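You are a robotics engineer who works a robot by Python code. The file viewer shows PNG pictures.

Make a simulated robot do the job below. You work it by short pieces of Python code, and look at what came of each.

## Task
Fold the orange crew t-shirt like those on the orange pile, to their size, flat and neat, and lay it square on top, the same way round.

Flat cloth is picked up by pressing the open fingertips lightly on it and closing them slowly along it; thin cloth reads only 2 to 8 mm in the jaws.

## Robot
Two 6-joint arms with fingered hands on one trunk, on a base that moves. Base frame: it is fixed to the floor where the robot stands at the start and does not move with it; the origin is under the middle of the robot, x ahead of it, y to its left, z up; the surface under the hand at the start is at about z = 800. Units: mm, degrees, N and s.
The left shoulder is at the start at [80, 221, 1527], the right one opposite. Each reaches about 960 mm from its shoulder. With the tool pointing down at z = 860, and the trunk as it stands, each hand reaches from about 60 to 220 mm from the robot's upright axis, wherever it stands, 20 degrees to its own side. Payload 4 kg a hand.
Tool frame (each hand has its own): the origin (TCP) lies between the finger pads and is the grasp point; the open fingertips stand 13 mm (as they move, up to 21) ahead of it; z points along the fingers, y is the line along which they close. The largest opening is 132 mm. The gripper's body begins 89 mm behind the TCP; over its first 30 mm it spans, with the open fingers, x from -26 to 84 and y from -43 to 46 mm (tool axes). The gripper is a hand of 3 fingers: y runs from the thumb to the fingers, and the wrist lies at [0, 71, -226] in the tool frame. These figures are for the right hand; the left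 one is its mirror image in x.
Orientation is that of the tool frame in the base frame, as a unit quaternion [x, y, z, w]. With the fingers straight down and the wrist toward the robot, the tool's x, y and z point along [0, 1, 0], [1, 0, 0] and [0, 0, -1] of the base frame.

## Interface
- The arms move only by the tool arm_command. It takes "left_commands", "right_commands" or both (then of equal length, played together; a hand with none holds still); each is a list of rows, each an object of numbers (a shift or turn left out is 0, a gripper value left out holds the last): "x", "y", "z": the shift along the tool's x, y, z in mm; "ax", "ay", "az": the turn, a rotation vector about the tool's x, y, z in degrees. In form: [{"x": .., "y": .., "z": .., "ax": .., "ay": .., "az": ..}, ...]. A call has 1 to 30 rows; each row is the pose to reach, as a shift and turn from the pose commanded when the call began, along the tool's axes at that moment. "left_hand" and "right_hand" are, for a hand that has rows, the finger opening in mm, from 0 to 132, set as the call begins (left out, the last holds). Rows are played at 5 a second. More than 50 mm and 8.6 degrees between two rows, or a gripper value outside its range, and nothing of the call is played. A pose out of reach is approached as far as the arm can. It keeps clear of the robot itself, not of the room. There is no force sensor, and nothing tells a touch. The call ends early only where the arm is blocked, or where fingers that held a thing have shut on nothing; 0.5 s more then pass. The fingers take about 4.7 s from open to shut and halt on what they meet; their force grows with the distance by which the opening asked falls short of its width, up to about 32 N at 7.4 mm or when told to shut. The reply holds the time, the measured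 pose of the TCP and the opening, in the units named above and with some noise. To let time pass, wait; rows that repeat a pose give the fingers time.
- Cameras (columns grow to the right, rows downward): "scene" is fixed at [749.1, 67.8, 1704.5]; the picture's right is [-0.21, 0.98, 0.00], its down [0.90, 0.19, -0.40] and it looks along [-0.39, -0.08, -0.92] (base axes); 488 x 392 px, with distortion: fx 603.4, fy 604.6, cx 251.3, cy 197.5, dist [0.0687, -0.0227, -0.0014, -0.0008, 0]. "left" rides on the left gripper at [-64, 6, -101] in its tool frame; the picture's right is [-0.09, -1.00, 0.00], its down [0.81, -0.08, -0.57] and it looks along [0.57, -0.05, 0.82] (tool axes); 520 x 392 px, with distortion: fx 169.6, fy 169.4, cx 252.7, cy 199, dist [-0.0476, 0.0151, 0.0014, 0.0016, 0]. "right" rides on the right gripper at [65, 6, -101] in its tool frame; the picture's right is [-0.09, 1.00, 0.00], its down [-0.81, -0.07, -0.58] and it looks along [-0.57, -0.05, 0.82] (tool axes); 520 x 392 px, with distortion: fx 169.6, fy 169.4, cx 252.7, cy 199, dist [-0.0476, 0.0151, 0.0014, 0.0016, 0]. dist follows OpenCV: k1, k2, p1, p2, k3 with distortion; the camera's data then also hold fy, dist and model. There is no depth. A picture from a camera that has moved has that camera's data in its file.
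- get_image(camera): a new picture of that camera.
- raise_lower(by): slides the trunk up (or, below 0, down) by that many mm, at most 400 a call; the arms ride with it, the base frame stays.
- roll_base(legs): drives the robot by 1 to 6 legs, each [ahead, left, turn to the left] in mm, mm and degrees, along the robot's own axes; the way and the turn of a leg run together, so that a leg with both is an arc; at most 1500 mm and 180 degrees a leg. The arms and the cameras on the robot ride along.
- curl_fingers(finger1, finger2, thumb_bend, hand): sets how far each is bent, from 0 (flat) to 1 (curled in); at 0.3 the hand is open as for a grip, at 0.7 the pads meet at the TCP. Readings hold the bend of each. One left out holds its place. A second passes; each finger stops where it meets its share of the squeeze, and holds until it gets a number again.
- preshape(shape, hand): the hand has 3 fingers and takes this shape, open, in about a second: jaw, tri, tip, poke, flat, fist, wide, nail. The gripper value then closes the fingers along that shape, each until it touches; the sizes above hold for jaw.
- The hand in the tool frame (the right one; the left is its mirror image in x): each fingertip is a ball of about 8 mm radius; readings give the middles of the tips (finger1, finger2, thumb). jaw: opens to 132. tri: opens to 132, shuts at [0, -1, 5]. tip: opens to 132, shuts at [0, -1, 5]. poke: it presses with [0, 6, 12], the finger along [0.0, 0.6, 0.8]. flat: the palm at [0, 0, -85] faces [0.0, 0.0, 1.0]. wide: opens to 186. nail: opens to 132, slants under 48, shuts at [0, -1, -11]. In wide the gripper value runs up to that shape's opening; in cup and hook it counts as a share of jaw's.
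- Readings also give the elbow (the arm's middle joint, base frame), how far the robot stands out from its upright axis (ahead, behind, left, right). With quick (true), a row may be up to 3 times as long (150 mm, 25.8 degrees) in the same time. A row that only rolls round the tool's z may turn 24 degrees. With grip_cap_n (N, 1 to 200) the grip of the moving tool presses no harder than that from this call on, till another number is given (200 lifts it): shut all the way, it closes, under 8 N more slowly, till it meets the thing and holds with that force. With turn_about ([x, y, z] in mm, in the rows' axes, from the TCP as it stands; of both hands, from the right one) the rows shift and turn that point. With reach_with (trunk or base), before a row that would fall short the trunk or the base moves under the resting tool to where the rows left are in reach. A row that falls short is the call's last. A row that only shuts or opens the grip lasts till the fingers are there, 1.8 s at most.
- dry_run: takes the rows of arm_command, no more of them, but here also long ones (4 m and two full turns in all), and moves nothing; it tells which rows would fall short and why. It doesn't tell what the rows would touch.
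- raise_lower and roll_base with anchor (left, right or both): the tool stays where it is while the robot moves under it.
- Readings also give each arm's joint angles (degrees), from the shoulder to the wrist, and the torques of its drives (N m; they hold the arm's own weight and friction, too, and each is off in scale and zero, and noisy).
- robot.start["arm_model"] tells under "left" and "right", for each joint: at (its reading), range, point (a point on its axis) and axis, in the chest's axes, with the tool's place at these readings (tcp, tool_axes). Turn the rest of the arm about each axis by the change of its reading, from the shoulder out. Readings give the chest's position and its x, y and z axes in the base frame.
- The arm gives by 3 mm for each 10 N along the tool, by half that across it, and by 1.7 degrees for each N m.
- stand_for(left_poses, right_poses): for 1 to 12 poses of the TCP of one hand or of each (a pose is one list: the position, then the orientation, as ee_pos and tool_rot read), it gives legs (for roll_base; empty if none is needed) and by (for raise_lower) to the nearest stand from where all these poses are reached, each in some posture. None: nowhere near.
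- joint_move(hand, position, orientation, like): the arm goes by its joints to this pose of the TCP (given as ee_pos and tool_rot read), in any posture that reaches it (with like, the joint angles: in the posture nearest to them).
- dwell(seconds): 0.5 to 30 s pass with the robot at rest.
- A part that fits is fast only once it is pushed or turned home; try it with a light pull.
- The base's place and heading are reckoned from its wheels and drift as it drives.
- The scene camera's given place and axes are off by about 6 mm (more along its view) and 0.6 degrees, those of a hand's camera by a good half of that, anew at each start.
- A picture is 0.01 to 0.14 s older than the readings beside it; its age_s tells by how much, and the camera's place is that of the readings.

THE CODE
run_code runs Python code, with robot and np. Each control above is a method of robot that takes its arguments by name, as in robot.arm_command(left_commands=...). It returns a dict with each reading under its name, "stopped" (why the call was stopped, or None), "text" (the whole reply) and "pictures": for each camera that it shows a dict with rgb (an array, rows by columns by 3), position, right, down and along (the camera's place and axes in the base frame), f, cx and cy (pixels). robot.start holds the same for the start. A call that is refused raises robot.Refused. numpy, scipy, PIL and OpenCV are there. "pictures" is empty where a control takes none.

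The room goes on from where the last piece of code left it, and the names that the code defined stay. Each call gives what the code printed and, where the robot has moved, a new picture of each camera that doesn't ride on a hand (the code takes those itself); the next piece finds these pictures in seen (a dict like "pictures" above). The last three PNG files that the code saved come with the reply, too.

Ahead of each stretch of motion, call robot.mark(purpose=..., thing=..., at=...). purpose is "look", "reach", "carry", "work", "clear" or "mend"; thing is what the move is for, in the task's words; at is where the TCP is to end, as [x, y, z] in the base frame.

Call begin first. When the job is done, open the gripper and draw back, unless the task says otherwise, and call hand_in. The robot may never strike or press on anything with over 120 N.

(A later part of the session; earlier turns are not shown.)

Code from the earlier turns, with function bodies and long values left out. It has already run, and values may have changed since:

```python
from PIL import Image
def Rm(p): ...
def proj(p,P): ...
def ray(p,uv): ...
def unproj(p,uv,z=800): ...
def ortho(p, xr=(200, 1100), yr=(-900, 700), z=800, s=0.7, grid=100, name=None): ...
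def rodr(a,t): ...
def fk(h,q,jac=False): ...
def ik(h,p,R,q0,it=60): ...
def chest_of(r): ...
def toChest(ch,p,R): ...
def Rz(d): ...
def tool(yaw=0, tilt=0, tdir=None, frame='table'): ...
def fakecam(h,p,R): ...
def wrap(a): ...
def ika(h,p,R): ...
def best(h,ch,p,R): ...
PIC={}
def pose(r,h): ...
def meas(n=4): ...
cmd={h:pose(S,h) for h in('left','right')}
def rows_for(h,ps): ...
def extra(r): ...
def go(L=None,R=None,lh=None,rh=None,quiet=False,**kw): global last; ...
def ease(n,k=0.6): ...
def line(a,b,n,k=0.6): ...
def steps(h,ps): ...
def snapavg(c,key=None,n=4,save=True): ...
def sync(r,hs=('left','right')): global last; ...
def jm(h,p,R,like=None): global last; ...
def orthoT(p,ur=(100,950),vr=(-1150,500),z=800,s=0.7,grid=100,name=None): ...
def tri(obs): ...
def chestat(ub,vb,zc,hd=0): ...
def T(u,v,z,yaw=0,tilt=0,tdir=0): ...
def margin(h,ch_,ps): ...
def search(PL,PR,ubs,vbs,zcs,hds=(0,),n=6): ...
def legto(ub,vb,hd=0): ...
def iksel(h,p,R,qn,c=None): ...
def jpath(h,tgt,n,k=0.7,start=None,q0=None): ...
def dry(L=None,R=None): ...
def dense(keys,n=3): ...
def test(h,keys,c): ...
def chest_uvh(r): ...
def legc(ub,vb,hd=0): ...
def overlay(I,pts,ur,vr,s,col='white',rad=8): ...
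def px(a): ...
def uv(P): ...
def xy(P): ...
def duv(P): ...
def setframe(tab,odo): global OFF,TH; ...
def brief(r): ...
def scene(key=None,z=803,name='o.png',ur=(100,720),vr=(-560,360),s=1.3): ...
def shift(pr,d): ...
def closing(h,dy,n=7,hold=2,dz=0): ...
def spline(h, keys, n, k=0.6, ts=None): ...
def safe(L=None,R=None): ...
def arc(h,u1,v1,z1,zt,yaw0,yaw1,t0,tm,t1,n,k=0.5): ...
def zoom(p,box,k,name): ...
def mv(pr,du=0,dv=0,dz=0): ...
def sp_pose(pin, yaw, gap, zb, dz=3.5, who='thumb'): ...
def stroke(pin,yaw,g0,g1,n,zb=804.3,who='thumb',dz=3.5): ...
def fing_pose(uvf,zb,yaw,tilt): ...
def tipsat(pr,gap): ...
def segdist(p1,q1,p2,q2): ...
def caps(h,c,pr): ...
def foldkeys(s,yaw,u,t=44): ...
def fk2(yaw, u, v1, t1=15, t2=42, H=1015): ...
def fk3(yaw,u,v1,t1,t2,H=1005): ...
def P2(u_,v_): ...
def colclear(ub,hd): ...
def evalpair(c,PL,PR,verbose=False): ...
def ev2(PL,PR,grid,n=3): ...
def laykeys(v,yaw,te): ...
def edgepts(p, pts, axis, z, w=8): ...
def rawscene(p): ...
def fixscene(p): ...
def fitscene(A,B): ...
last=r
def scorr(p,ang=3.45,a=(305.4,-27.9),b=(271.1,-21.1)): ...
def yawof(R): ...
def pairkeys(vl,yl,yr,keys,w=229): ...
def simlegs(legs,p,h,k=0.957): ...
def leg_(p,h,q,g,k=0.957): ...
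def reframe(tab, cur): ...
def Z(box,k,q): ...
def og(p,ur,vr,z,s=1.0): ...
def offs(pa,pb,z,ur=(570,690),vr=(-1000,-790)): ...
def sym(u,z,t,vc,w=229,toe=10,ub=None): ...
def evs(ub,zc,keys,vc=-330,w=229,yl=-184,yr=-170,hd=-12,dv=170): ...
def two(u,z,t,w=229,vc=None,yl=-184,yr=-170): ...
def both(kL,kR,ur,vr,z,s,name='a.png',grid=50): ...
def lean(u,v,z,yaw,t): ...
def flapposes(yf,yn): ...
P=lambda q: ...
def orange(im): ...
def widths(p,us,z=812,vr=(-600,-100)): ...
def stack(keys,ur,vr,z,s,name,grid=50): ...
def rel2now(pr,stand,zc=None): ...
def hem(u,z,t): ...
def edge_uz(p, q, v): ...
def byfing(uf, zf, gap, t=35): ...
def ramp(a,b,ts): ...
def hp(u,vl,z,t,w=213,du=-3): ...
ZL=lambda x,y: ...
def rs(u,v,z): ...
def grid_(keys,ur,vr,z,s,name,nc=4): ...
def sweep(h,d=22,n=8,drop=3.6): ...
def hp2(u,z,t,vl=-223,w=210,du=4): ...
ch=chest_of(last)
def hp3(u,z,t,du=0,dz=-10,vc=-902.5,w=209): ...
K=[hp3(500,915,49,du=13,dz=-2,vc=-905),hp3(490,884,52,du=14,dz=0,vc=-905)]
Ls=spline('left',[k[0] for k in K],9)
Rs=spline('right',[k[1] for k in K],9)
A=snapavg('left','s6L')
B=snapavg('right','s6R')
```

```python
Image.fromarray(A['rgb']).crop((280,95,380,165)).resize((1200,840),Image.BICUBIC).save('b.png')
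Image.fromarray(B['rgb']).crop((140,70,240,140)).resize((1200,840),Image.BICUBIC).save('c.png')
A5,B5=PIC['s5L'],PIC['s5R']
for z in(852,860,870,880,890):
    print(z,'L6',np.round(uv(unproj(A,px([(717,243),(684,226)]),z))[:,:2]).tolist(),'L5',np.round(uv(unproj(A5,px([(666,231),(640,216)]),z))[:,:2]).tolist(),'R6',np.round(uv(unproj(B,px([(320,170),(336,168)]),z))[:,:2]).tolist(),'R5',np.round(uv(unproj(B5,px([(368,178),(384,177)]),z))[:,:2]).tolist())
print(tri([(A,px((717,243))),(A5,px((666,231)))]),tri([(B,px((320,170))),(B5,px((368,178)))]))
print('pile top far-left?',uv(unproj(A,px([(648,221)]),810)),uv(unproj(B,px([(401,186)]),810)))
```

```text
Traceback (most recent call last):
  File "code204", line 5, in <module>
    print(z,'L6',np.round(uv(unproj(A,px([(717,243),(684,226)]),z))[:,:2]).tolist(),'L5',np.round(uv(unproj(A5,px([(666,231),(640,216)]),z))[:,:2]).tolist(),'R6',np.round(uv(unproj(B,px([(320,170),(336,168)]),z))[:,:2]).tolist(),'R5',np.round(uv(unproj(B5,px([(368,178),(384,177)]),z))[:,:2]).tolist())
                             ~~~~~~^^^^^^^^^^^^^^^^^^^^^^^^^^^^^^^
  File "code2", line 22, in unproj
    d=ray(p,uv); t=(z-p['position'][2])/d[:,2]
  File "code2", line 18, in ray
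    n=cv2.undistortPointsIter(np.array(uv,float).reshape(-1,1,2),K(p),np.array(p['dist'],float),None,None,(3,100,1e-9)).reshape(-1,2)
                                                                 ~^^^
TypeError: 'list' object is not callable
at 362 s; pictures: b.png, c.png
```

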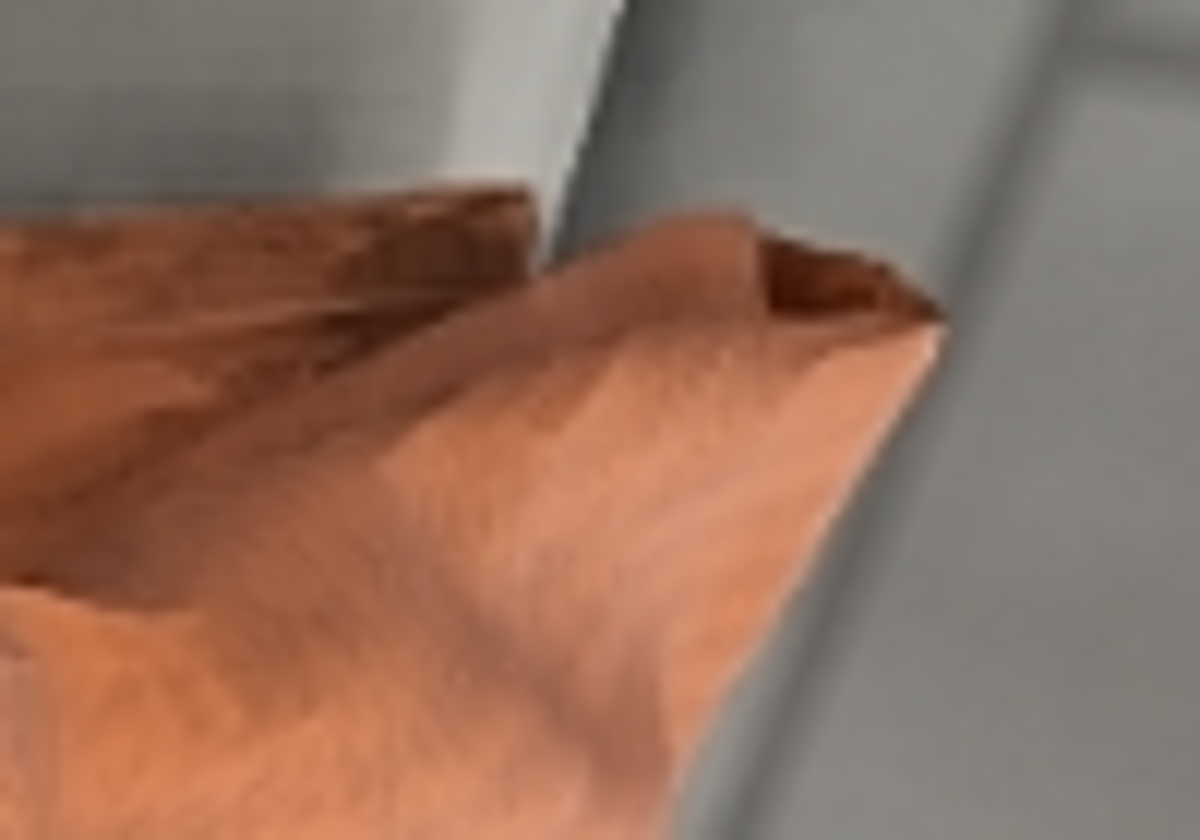

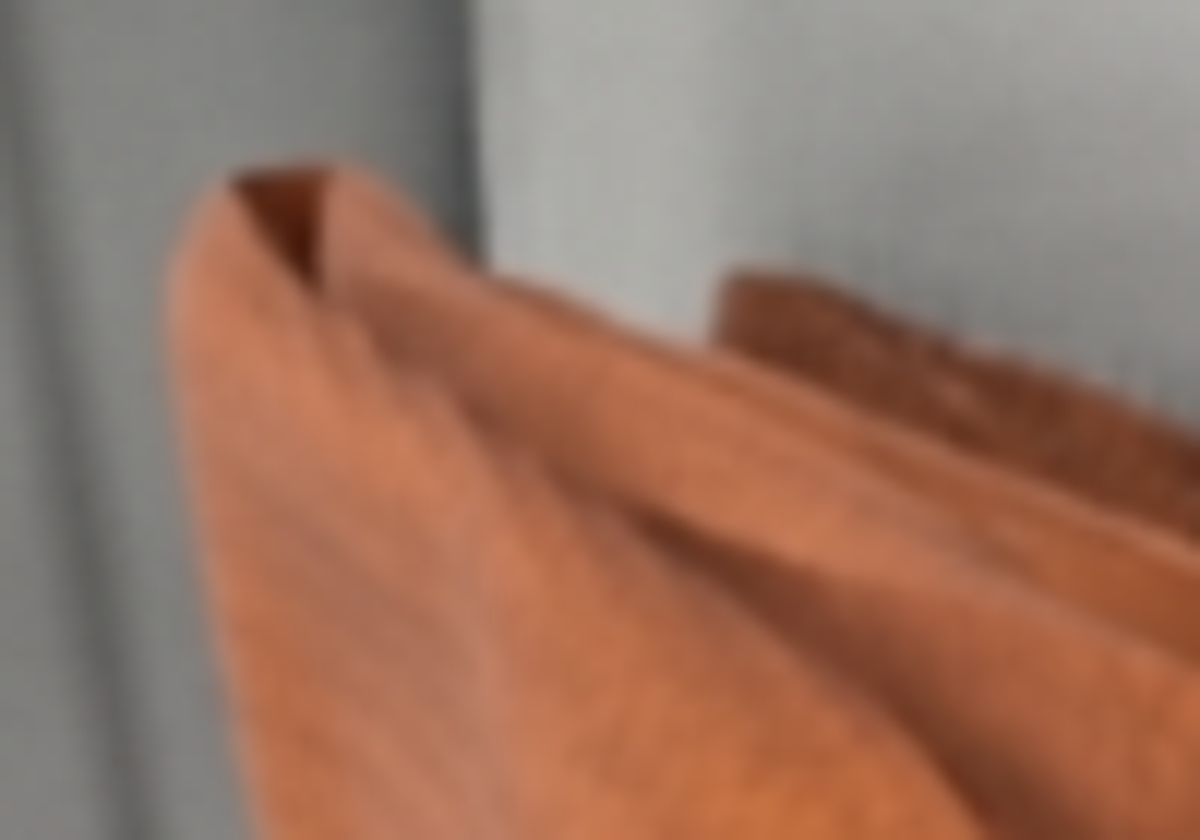

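```python
def K(p): return np.array([[p['f'],0,p['cx']],[0,p.get('fy',p['f']),p['cy']],[0,0,1.]])
for z in(852,860,870,880,890):
    print(z,'L6',np.round(uv(unproj(A,px([(717,243),(684,226)]),z))[:,:2]).tolist(),'L5',np.round(uv(unproj(A5,px([(666,231),(640,216)]),z))[:,:2]).tolist(),'R6',np.round(uv(unproj(B,px([(320,170),(336,168)]),z))[:,:2]).tolist(),'R5',np.round(uv(unproj(B5,px([(368,178),(384,177)]),z))[:,:2]).tolist())
print(tri([(A,px((717,243))),(A5,px((666,231)))]),tri([(B,px((320,170))),(B5,px((368,178)))]))
print('pile far corners',uv(unproj(A,px([(648,221)]),805)),uv(unproj(B,px([(401,186)]),805)))
print('pile near top corners',uv(unproj(A,px([(372,294)]),848)),uv(unproj(B,px([(708,335)]),848)))
```

```text
852 L6 [[1117.0, -807.0], [830.0, -768.0]] L5 [[868.0, -776.0], [796.0, -761.0]] R6 [[858.0, -1043.0], [801.0, -1050.0]] R5 [[811.0, -1047.0], [783.0, -1050.0]]
860 L6 [[1053.0, -800.0], [792.0, -765.0]] L5 [[848.0, -774.0], [780.0, -760.0]] R6 [[824.0, -1045.0], [772.0, -1051.0]] R5 [[796.0, -1048.0], [769.0, -1051.0]]
870 L6 [[974.0, -792.0], [745.0, -761.0]] L5 [[823.0, -772.0], [759.0, -758.0]] R6 [[782.0, -1048.0], [736.0, -1054.0]] R5 [[776.0, -1049.0], [751.0, -1053.0]]
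880 L6 [[895.0, -784.0], [698.0, -757.0]] L5 [[798.0, -769.0], [739.0, -757.0]] R6 [[740.0, -1051.0], [699.0, -1056.0]] R5 [[757.0, -1051.0], [733.0, -1054.0]]
890 L6 [[816.0, -776.0], [651.0, -754.0]] L5 [[773.0, -767.0], [718.0, -755.0]] R6 [[698.0, -1054.0], [663.0, -1058.0]] R5 [[737.0, -1052.0], [716.0, -1055.0]]
(array([ 753. , -767.2,  898. ]), [np.float64(2.5), np.float64(2.5)]) (array([  771. , -1049.3,   872.7]), [np.float64(0.3), np.float64(0.3)])
pile far corners [[ 858.7 -771.5  805. ]] [[  770.4 -1042.9   805. ]]
pile near top corners [[ 465.  -770.8  848. ]] [[  461.  -1040.7   848. ]]
at 362 s; pictures: none, as the robot has not moved
```

```python
ch=chest_of(last)
for k in[(470,897,52),(440,897,52),(440,897,40),(420,900,35),(410,930,30),(420,1000,20)]:
    a,b=hp3(*k,du=8,dz=0,vc=-905); print(k,evalpair(ch,[a],[b]),best('left',ch,*a),best('right',ch,*b))
Lk=[shift(cmd['left'],[0,-d,0]) for d in(9,16,18,18)]; Rk=[shift(cmd['right'],[0,-d,0]) for d in(9,16,18,18)]
robot.mark(purpose='clear',thing='folded orange t-shirt',at=[float(x) for x in Rk[-1][0]])
r=go(Lk,Rk,lh=40,rh=46)
if r['stopped']: sync(r)
A=snapavg('left','s7L'); B=snapavg('right','s7R')
```

```text
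(470, 897, 52) (18.5, 98, 24, 407, 108) (598, 30, [-73, -14, 0, 80, -95, -85, -66]) (557, 28, [6, -30, 0, 91, 136, -40, 27])
(440, 897, 52) (20.9, 98, 6, 437, 108) (597, 23, [-80, -14, 0, 80, -92, -92, -66]) (552, 32, [12, -34, 0, 92, 131, -44, 29])
(440, 897, 40) (31.4, 98, 18, 432, 123) (558, 32, [-75, -17, 0, 91, -82, -83, -75]) (513, 31, [7, -35, 0, 102, 111, -29, 52])
(420, 900, 35) (28.9, 98, 12, 450, 131) (540, 30, [-76, -18, 0, 95, -76, -85, -78]) (492, 29, [9, -37, 0, 106, 96, -28, 66])
(410, 930, 30) (26.6, 98, 12, 458, 166) (499, 30, [-76, -20, 0, 105, -71, -85, -86]) (449, 27, [8, -39, 0, 115, 73, -28, 91])
(420, 1000, 20) (16.4, 97, 31, 443, 243) (420, 26, [-66, -20, 0, 121, -58, -85, -106]) (370, 16, [3, -36, 0, 131, 33, -42, 136])
t 363.2 stopped None chest [ 107.5 -757.2 1524.4] -11.161361892520778
  left uvz [ 500.9 -800.2  897.7] err [-0.2  0.3 -0.5] 0.3deg gap 42.2 tips [[-11.7, 28.3, 5.3], [11.3, 28.0, 4.5], [-0.2, -29.9, 4.3]] q [-67.1, -13.2, 0.0, 79.8, -96.8, -80.3, -65.8] tq [-0.37, 3.96, 0.42, 6.62, -0.97, -0.41, 0.11]
  right uvz [  514.5 -1004.1   898.1] err [-0.2  1.1  0.3] 0.1deg gap 47.1 tips [[11.5, 30.7, 4.4], [-11.7, 31.7, 5.4], [0.0, -32.2, 4.5]] q [0.8, -26.4, 0.0, 89.6, 140.8, -34.3, 23.4] tq [0.11, 0.73, -1.89, 7.46, -0.13, -1.2, -0.01]
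["left joints allow a turn about the tool's z of: [70.0, -260.0]", "right joints allow a turn about the tool's z of: [10.0, -330.0]"]
at 364 s; pictures: scene, left.png, right.png
```

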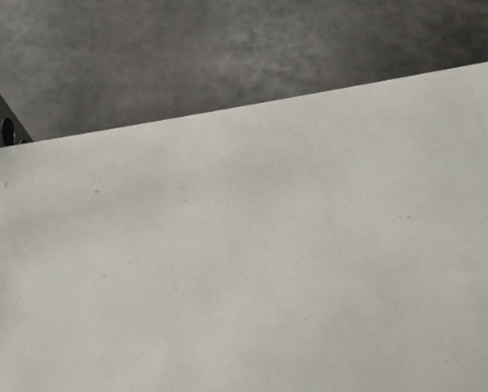

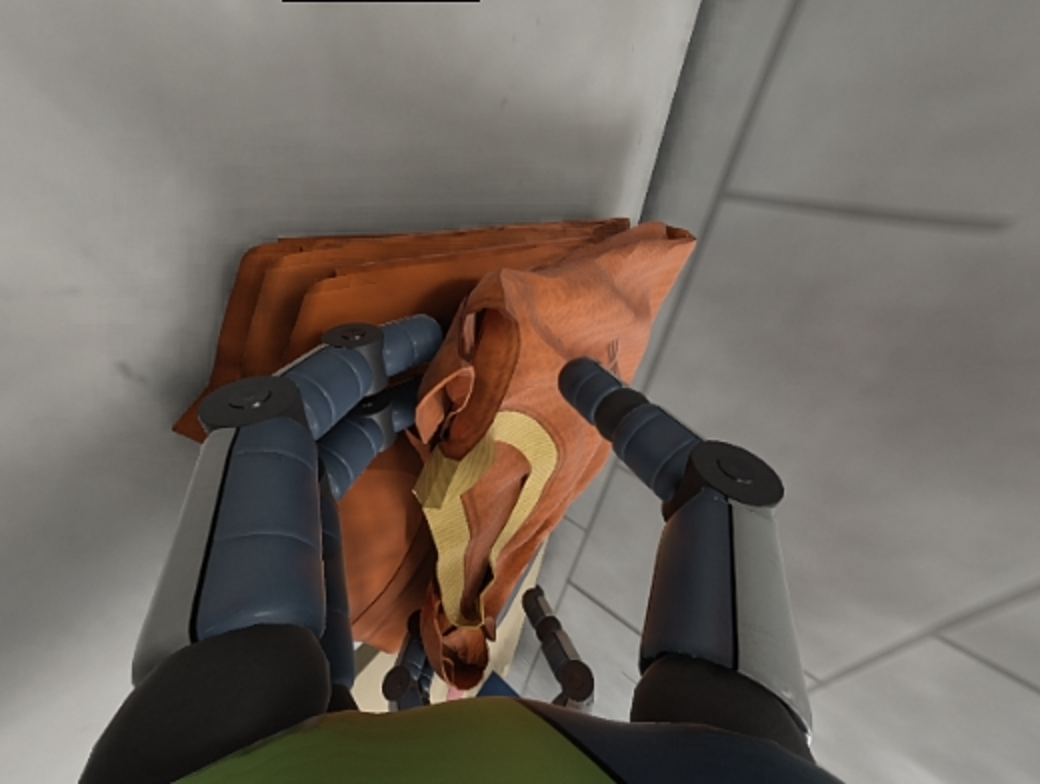

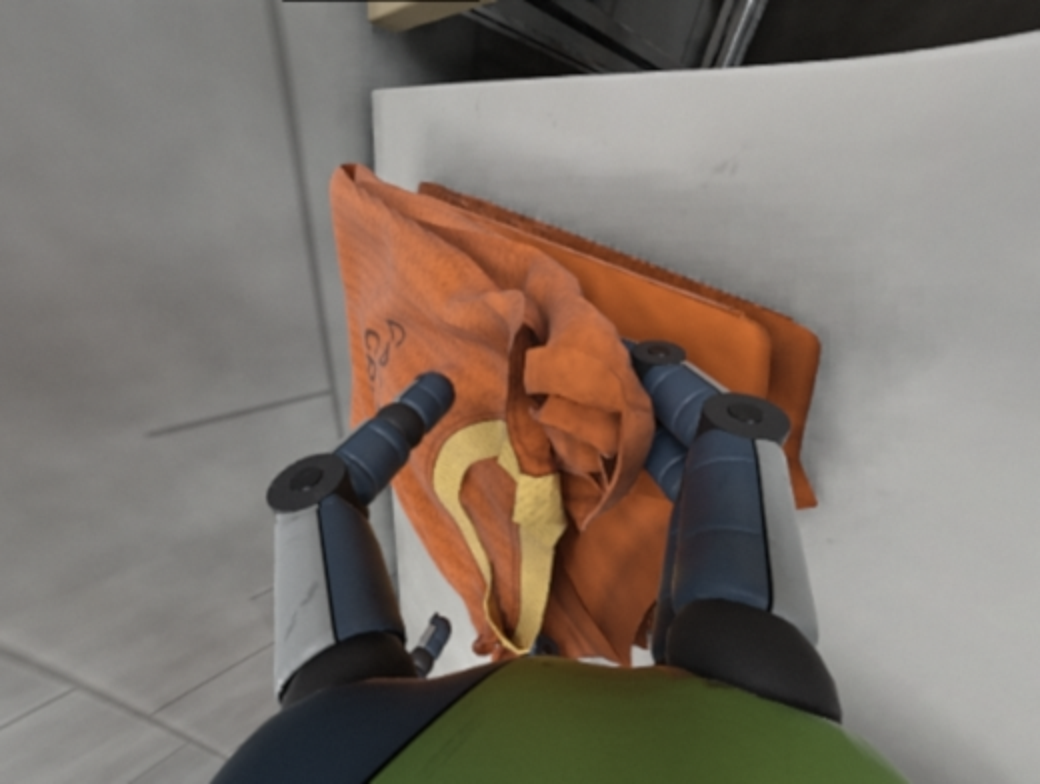

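```python
a,b=T(456,-800,896,-180,42,0),T(456,-1006,896,-166,42,0)
Ls=line(cmd['left'],a,8); Rs=line(cmd['right'],b,8)
print(evalpair(ch,Ls,Rs))
robot.mark(purpose='clear',thing='folded orange t-shirt',at=[float(x) for x in b[0]])
if safe(Ls,Rs):
    r=go(Ls,Rs)
    if r['stopped']: sync(r)
A=snapavg('left','s8L'); B=snapavg('right','s8R')
```

```text
(16.6, 94, 25, 374, 109)
dry True [(7.2, 1.6), (9.4, 1.6)] 
t 366.6 stopped None chest [ 107.1 -757.  1524.4] -11.161361892520778
  left uvz [ 456.  -799.4  895.2] err [ 0.   0.6 -0.8] 0.2deg gap 41.4 tips [[-11.7, 28.3, 5.3], [11.3, 28.0, 4.5], [-0.1, -29.3, 4.2]] q [-73.2, -16.4, 0.0, 88.9, -84.1, -82.4, -73.5] tq [-0.26, 3.57, 0.31, 6.64, -0.9, -0.19, 0.02]
  right uvz [  455.6 -1005.    896.7] err [-0.4  1.   0.7] 0.2deg gap 47.1 tips [[11.5, 30.7, 4.4], [-11.7, 31.7, 5.4], [0.0, -32.2, 4.5]] q [5.7, -34.4, 0.0, 100.1, 117.8, -29.3, 45.4] tq [0.69, -2.69, -1.76, 7.69, -0.22, -0.89, 0.05]
["left joints allow a turn about the tool's z of: [70.0, -260.0]", "right joints allow a turn about the tool's z of: [10.0, -10.0]"]
at 367 s; pictures: scene, left.png, right.png
```

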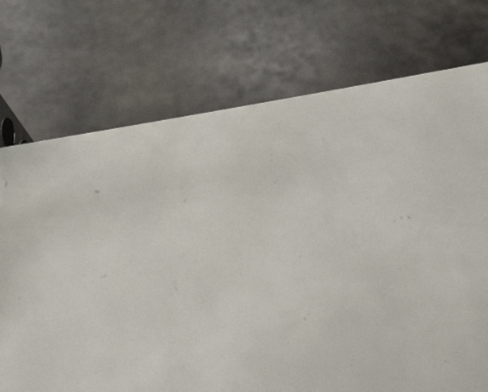

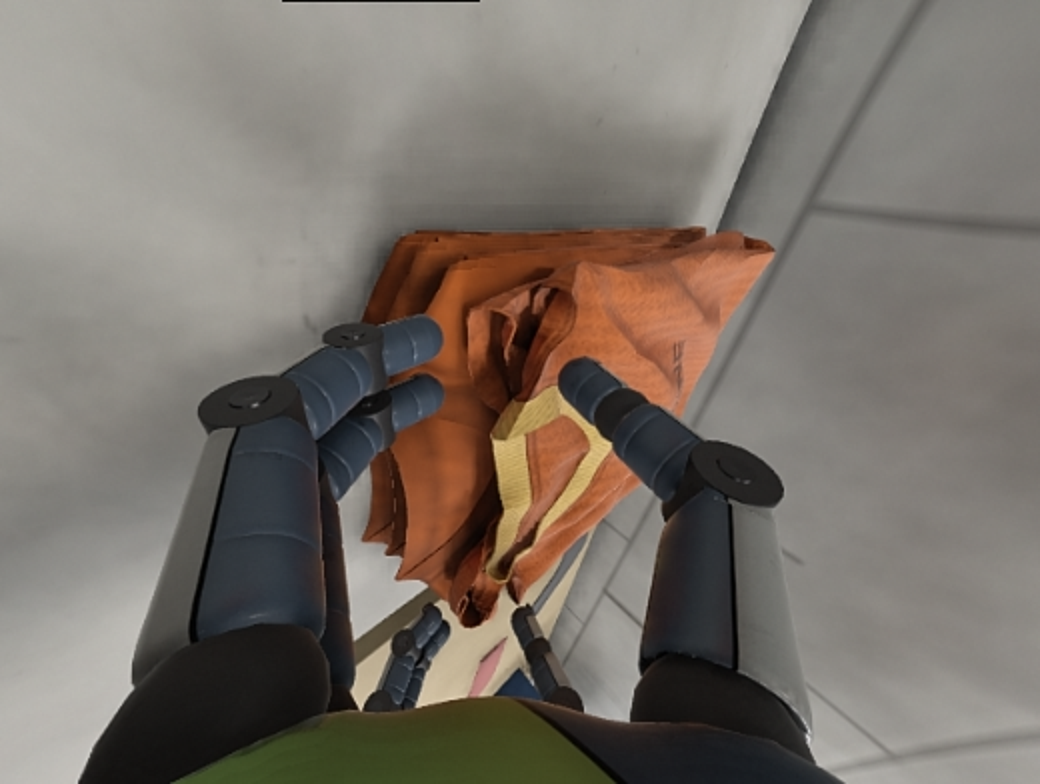

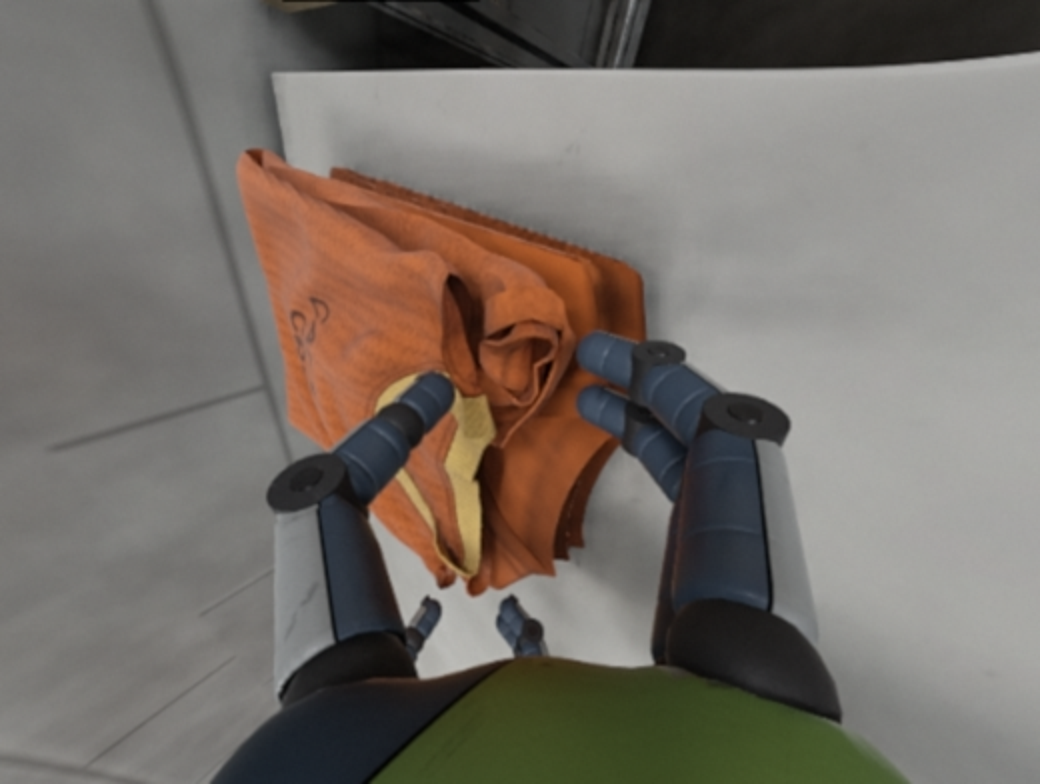

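```python
KL=[T(452,-800,935,-180,36,0),T(490,-800,990,-180,20,0),T(560,-800,1010,-180,8,0)]
KR=[T(452,-1006,935,-166,36,0),T(490,-1008,990,-165,20,0),T(560,-1010,1010,-164,8,0)]
Ls=spline('left',KL,12); Rs=spline('right',KR,12)
print(evalpair(ch,Ls,Rs))
robot.mark(purpose='clear',thing='folded orange t-shirt',at=[float(x) for x in Rs[-1][0]])
if safe(Ls,Rs):
    r=go(Ls,Rs,lh=90,rh=90)
    if r['stopped']: sync(r)
A=snapavg('left','s9L'); B=snapavg('right','s9R')
both('s9L','s9R',(380,860),(-1120,-680),872,1.6,name='a.png')
print(uv(A['position']),uv(B['position']))
```

```text
(17.2, 94, 25, 305, 130)
dry True [(18.7, 4.1), (18.8, 4.2)] 
t 369.5 stopped None chest [ 108.7 -757.4 1524.4] -11.155850456249254
  left uvz [ 560.9 -798.7 1009.5] err [ 0.9  1.3 -0.5] 0.4deg gap 89.7 tips [[-12.4, 52.4, 5.5], [12.6, 53.0, 4.7], [0.2, -53.8, 4.0]] q [-35.5, -6.2, 0.0, 115.2, -34.3, -74.4, -134.3] tq [-0.79, 7.44, 0.31, 7.97, -0.51, 0.56, 0.18]
  right uvz [  559.5 -1009.2  1010. ] err [-0.5  0.8 -0. ] 0.2deg gap 89.3 tips [[12.7, 53.0, 4.7], [-12.0, 52.9, 5.5], [-0.2, -53.6, 4.7]] q [-4.1, -8.2, 0.0, 117.5, 16.9, -64.4, 155.3] tq [0.25, 6.98, -1.61, 8.25, -0.26, 0.15, 0.01]
["left joints allow a turn about the tool's z of: [30.0, -60.0]", "right joints allow a turn about the tool's z of: [10.0, -80.0]"]
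[ 540.5 -733.3 1108.4] [  556.5 -1071.9  1111. ]
at 370 s; pictures: scene, left.png, right.png, a.png
```

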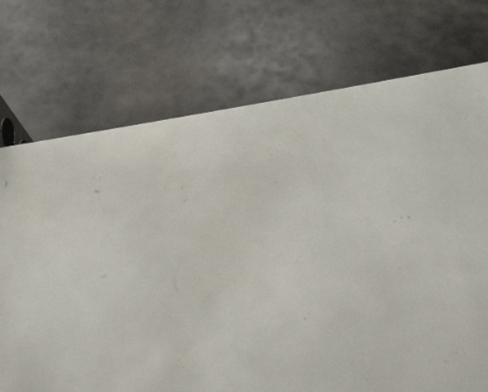

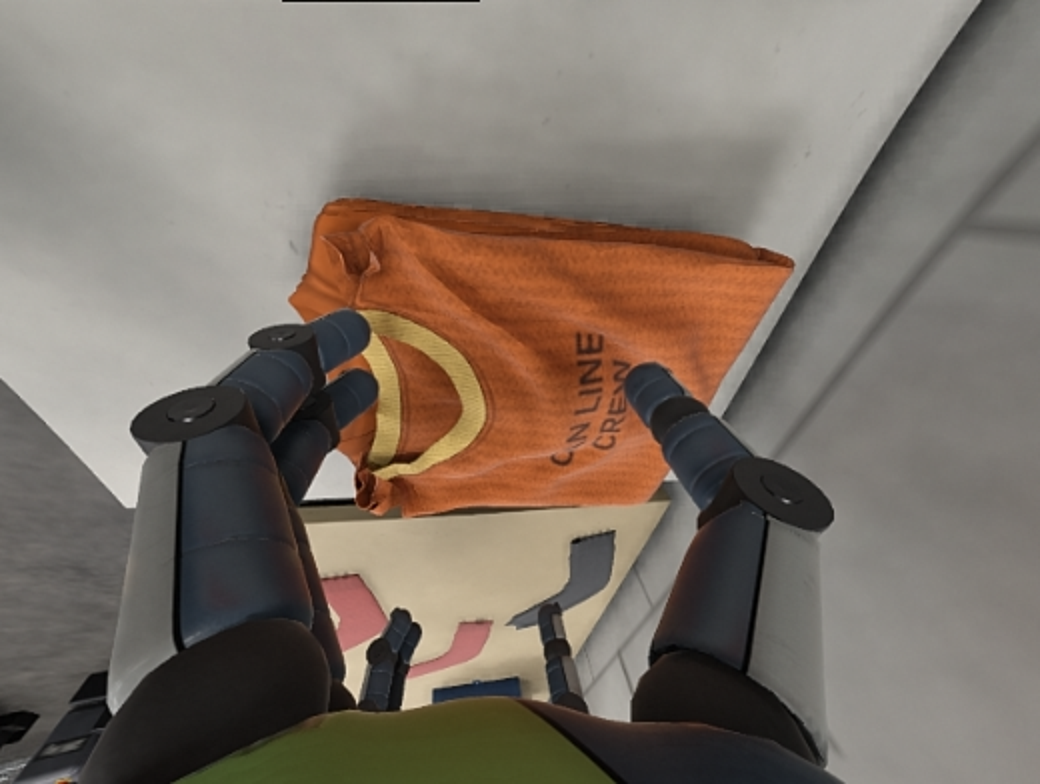

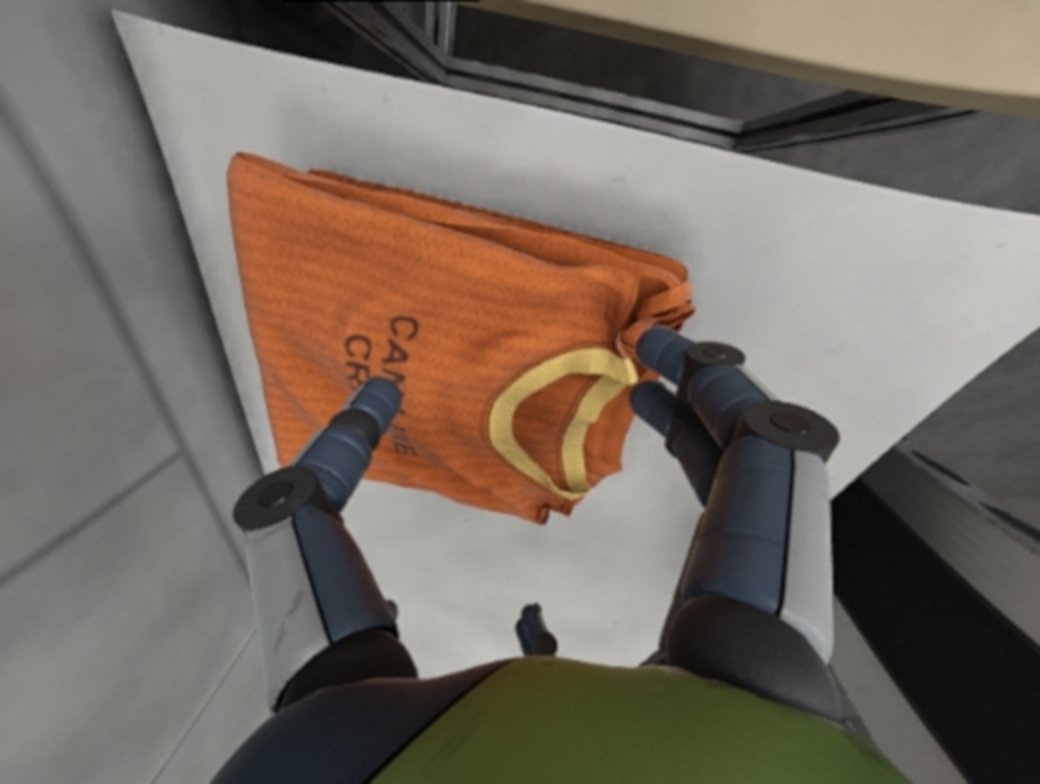

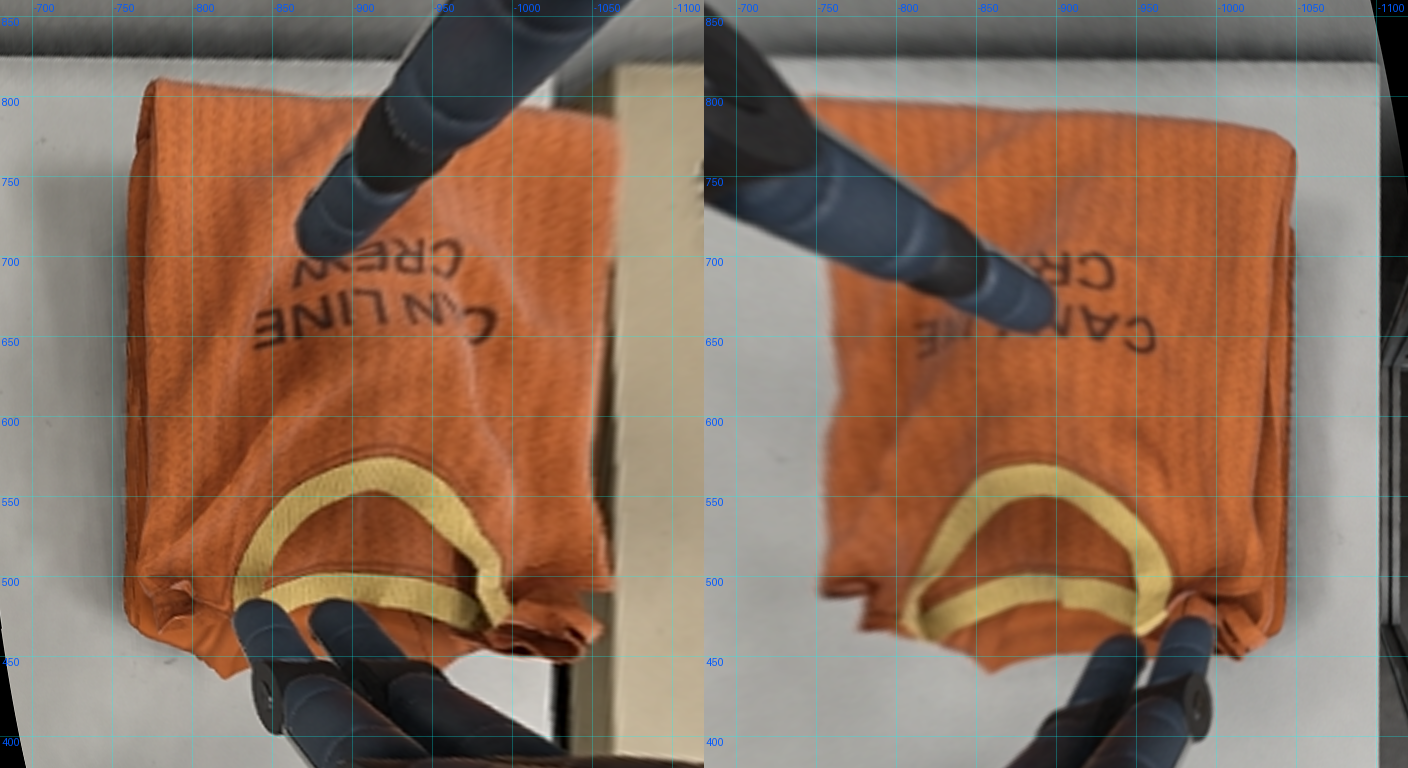

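```python
for nm,a_,b_ in[('C can',(561,457),(403,324)),('E line',(591,343),(405,449)),('C crew',(604,443),(357,344)),('collarR tip',(372,476),(636,381)),('L shoulder lip',(379,271),(541,522)),('farR',(648,501),(238,153)),('front collar',(487,412),(490,425)),('back collar mid',(399,420),(562,440)),('R shoulder',(407,517),(628,278)),('R hem',(378,516),(691,290)),('L hem',(324,238),(570,514)),('pile collarL',(289,298),(622,470))]:
    print(nm,tri([(A,px(a_)),(B,px(b_))]))
Image.fromarray(A['rgb']).crop((135,90,260,270)).resize((875,1260),Image.BICUBIC).save('b.png')
Image.fromarray(B['rgb']).crop((235,110,360,270)).resize((1000,1280),Image.BICUBIC).save('c.png')
both('s9L','s9R',(380,860),(-1120,-680),885,1.6,name='a.png')
```

```text
C can (array([ 647.2, -961.5,  886.9]), [np.float64(1.6), np.float64(1.6)])
E line (array([ 643.7, -837.9,  891.3]), [np.float64(3.0), np.float64(3.0)])
C crew (array([ 682.2, -938.8,  892.7]), [np.float64(2.4), np.float64(2.4)])
collarR tip (array([ 474.9, -965.4,  898.4]), [np.float64(1.2), np.float64(1.2)])
L shoulder lip (array([ 500.1, -791.5,  898.6]), [np.float64(1.7), np.float64(1.7)])
farR (array([  770.8, -1048.4,   877.5]), [np.float64(7.4), np.float64(7.4)])
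front collar (array([ 569.4, -896.6,  898.5]), [np.float64(2.5), np.float64(2.5)])
back collar mid (array([ 506.5, -900.7,  901.1]), [np.float64(1.8), np.float64(1.8)])
R shoulder (array([  502.1, -1029.5,   895.1]), [np.float64(1.7), np.float64(1.7)])
R hem (array([  468.6, -1030.9,   893. ]), [np.float64(3.6), np.float64(3.6)])
L hem (array([ 465.6, -780.1,  871.6]), [np.float64(0.4), np.float64(0.4)])
pile collarL (array([ 422.8, -830.1,  840.3]), [np.float64(0.0), np.float64(0.0)])
at 370 s; pictures: b.png, c.png, a.png
```

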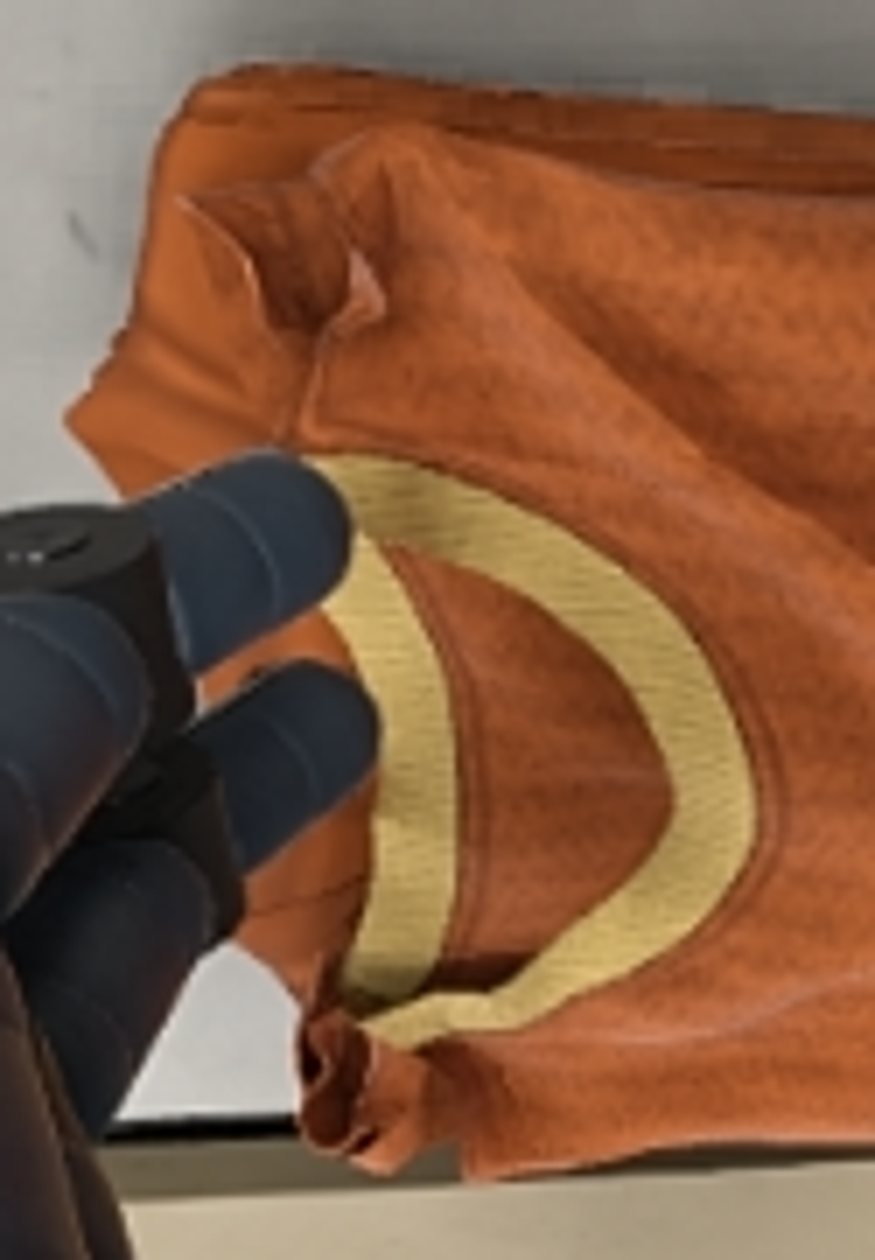

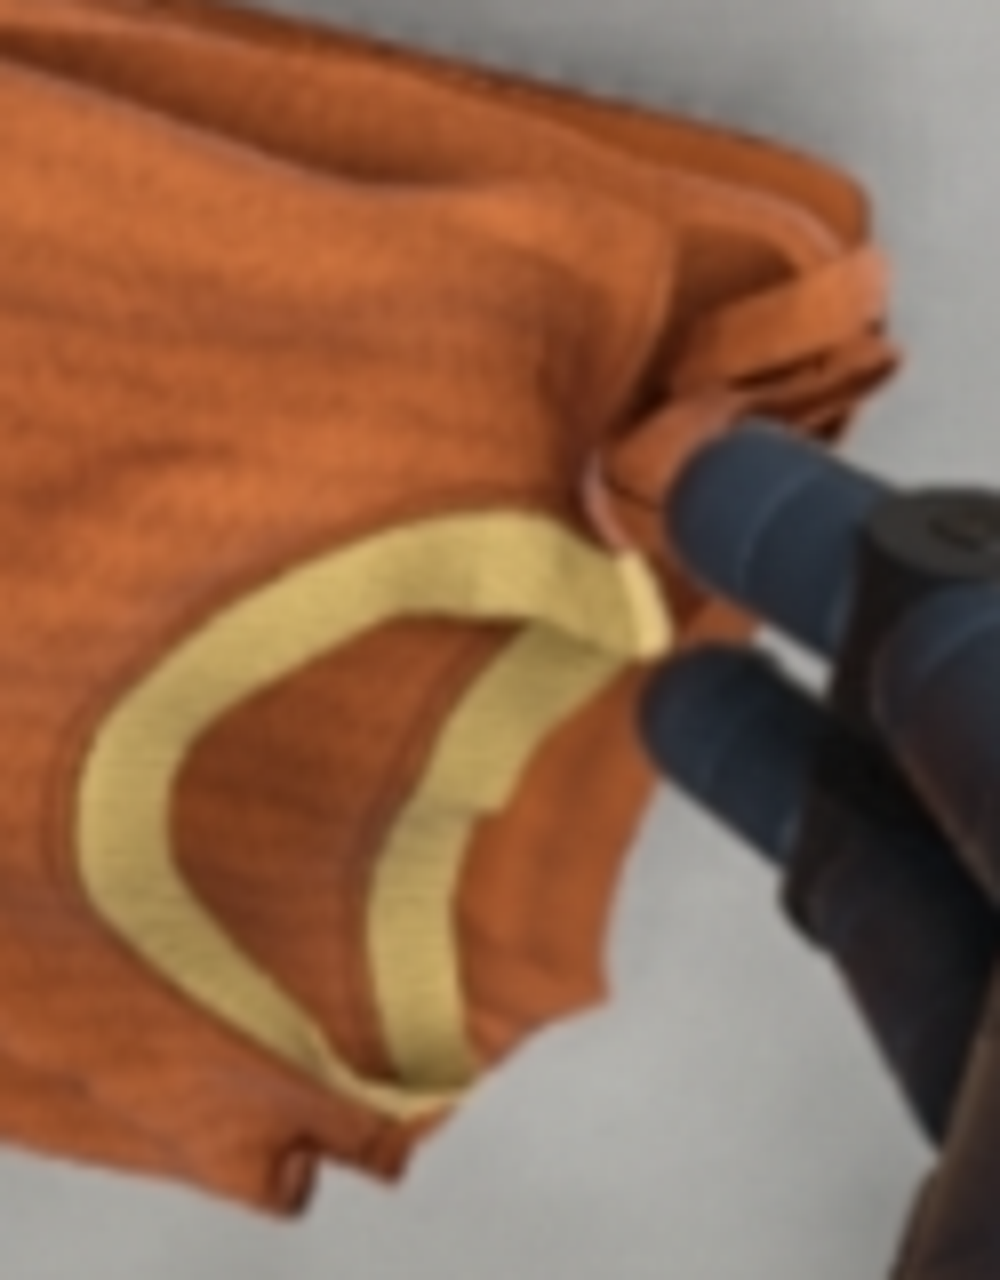

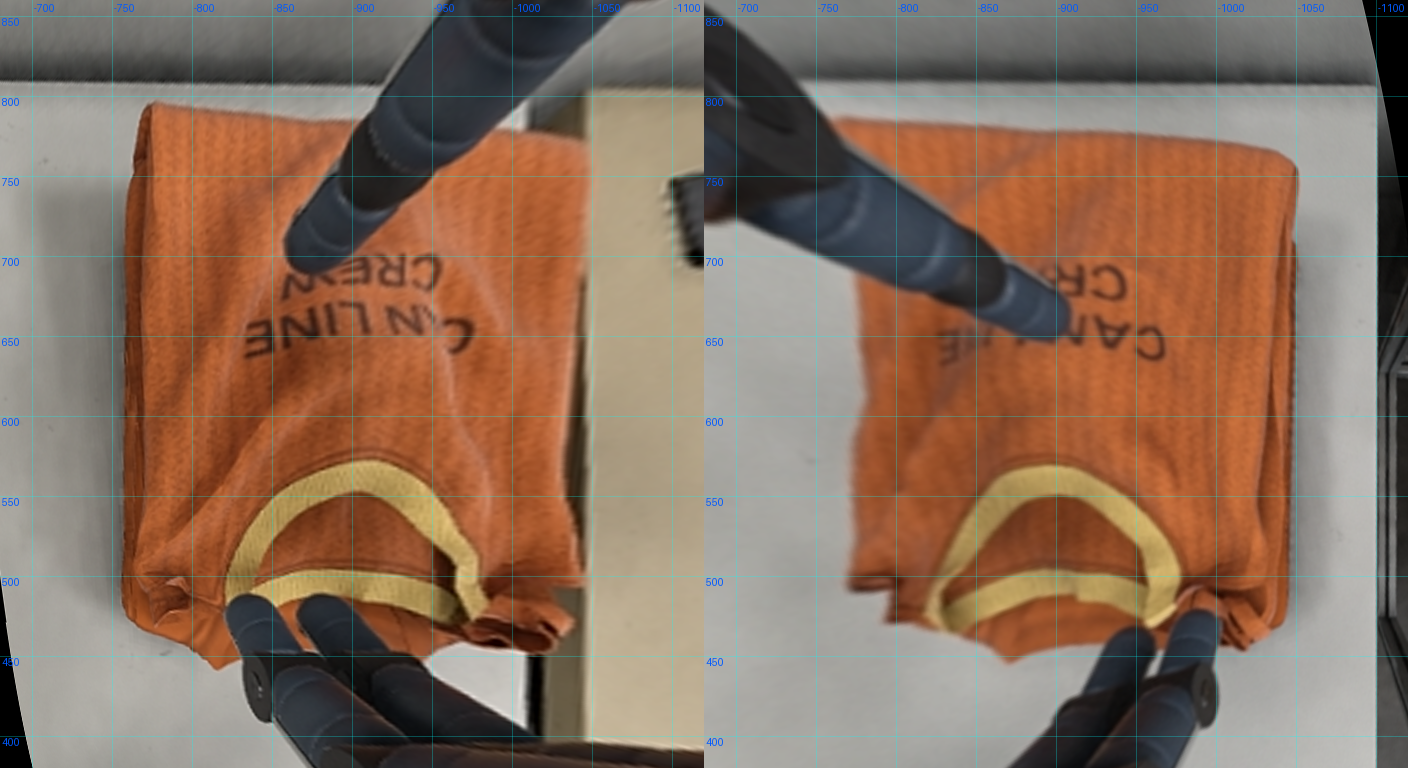

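```python
ch=chest_of(last)
def atthumb(u,v,zb,yaw,t,gap):
    p,R=T(u,v,zb+8,yaw,t,0); return p-R@np.array([0,-gap/2-9,4.]),R
def atfing(u,v,zb,yaw,t,gap):
    p,R=T(u,v,zb+8,yaw,t,0); return p-R@np.array([0,gap/2+8.5,5.]),R
for u,t in[(536,7),(536,-12),(495,-12),(470,-12)]:
    a,b=atthumb(u,-797,869,-180,t,50),atthumb(u,-998,869,-165,t,50)
    print((u,t),evalpair(ch,[a],[b]),best('left',ch,*a),best('right',ch,*b)); print(np.round(tipsat(a,50)).tolist(),np.round(tipsat(b,50)).tolist())
for u in(600,680,740):
    for w in(190,170,150):
        a,b=T(u,-905+w/2,878,-180,0,0),T(u,-905-w/2,878,-165,0,0); print(u,w,evalpair(ch,[a],[b]),best('left',ch,*a)[:2],best('right',ch,*b)[:2])
```

```text
(536, 7) (25.9, 99, 70, 362, 125) (527, 49, [-42, -12, 0, 98, -42, -61, -114]) (510, 26, [-3, -16, 0, 102, 22, -43, 146])
[[469.0, -809.0, 868.0], [469.0, -785.0, 868.0], [536.0, -797.0, 877.0]] [[474.0, -1027.0, 868.0], [468.0, -1004.0, 868.0], [536.0, -998.0, 877.0]]
(536, -12) (14.5, 99, 119, 330, 135) (534, 38, [-32, -4, 0, 97, -20, -72, -134]) (532, 15, [-5, -5, 0, 97, 13, -66, 157])
[[470.0, -809.0, 890.0], [470.0, -785.0, 890.0], [536.0, -797.0, 877.0]] [[475.0, -1027.0, 889.0], [469.0, -1004.0, 890.0], [536.0, -998.0, 877.0]]
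(495, -12) (15.4, 99, 90, 371, 135) (516, 42, [-37, -9, 0, 101, -22, -73, -129]) (506, 15, [-4, -11, 0, 103, 14, -66, 157])
[[429.0, -809.0, 890.0], [429.0, -785.0, 890.0], [495.0, -797.0, 877.0]] [[434.0, -1027.0, 889.0], [428.0, -1004.0, 890.0], [495.0, -998.0, 877.0]]
(470, -12) (16.2, 99, 74, 396, 135) (506, 40, [-40, -11, 0, 103, -23, -75, -126]) (491, 16, [-4, -15, 0, 106, 14, -66, 156])
[[404.0, -809.0, 890.0], [404.0, -785.0, 890.0], [470.0, -797.0, 877.0]] [[409.0, -1027.0, 889.0], [403.0, -1004.0, 890.0], [470.0, -998.0, 877.0]]
600 190 (17.3, 79, 147, 255, 127) (579, 41) (577, 17)
600 170 (15.5, 59, 151, 255, 127) (584, 42) (576, 16)
600 150 (13.7, 39, 154, 255, 127) (588, 43) (576, 14)
680 190 (17.8, 79, 204, 175, 127) (625, 35) (634, 18)
680 170 (16.2, 59, 208, 175, 127) (629, 37) (634, 16)
680 150 (14.6, 39, 212, 175, 127) (633, 38) (634, 15)
740 190 (19.9, 79, 259, 115, 127) (664, 34) (680, 20)
740 170 (18.3, 59, 263, 115, 127) (668, 35) (680, 18)
740 150 (16.7, 39, 267, 115, 127) (672, 37) (680, 17)
at 370 s; pictures: none, as the robot has not moved
```

```python
a,b=atthumb(537,-798,869,-180,7,50),atthumb(537,-996,869,-165,7,50)
Ls=spline('left',[mv(a,8,0,70),mv(a,2,0,35),a],12); Rs=spline('right',[mv(b,8,0,70),mv(b,2,0,35),b],12)
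print(evalpair(ch,Ls,Rs))
robot.mark(purpose='work',thing='shoulders of the folded orange t-shirt',at=[float(x) for x in b[0]])
if safe(Ls,Rs):
    r=go(Ls,Rs,lh=50,rh=50)
    if r['stopped']: sync(r)
A=snapavg('left','t1L'); B=snapavg('right','t1R')
both('t1L','t1R',(400,660),(-1080,-730),870,2.0,name='a.png')
```

```text
(17.3, 96, 70, 311, 125)
dry True [(16.4, 0.2), (16.5, 0.3)] 
t 372.6 stopped None chest [ 106.6 -756.5 1524.6] -11.155850456249254
  left uvz [ 503.  -797.2  878. ] err [0.2 0.8 1.2] 0.2deg gap 50.9 tips [[-11.4, 31.6, 3.9], [11.7, 31.3, 5.0], [-0.4, -34.2, 3.2]] q [-42.7, -11.7, 0.0, 98.6, -42.0, -62.2, -114.3] tq [-0.67, 4.51, 0.09, 5.67, 0.01, 0.27, 0.2]
  right uvz [  503.6 -1004.    879.9] err [-0.3  0.8  2.9] 0.3deg gap 49.4 tips [[12.0, 32.0, 3.4], [-11.6, 32.9, 5.8], [0.1, -34.2, 3.6]] q [-4.1, -16.6, 0.0, 103.1, 21.2, -43.6, 147.8] tq [-0.2, 2.57, -1.63, 5.6, -0.43, -0.37, 0.15]
["left joints allow a turn about the tool's z of: [40.0, -90.0]", "right joints allow a turn about the tool's z of: [10.0, -120.0]"]
at 373 s; pictures: scene, left.png, right.png, a.png
```

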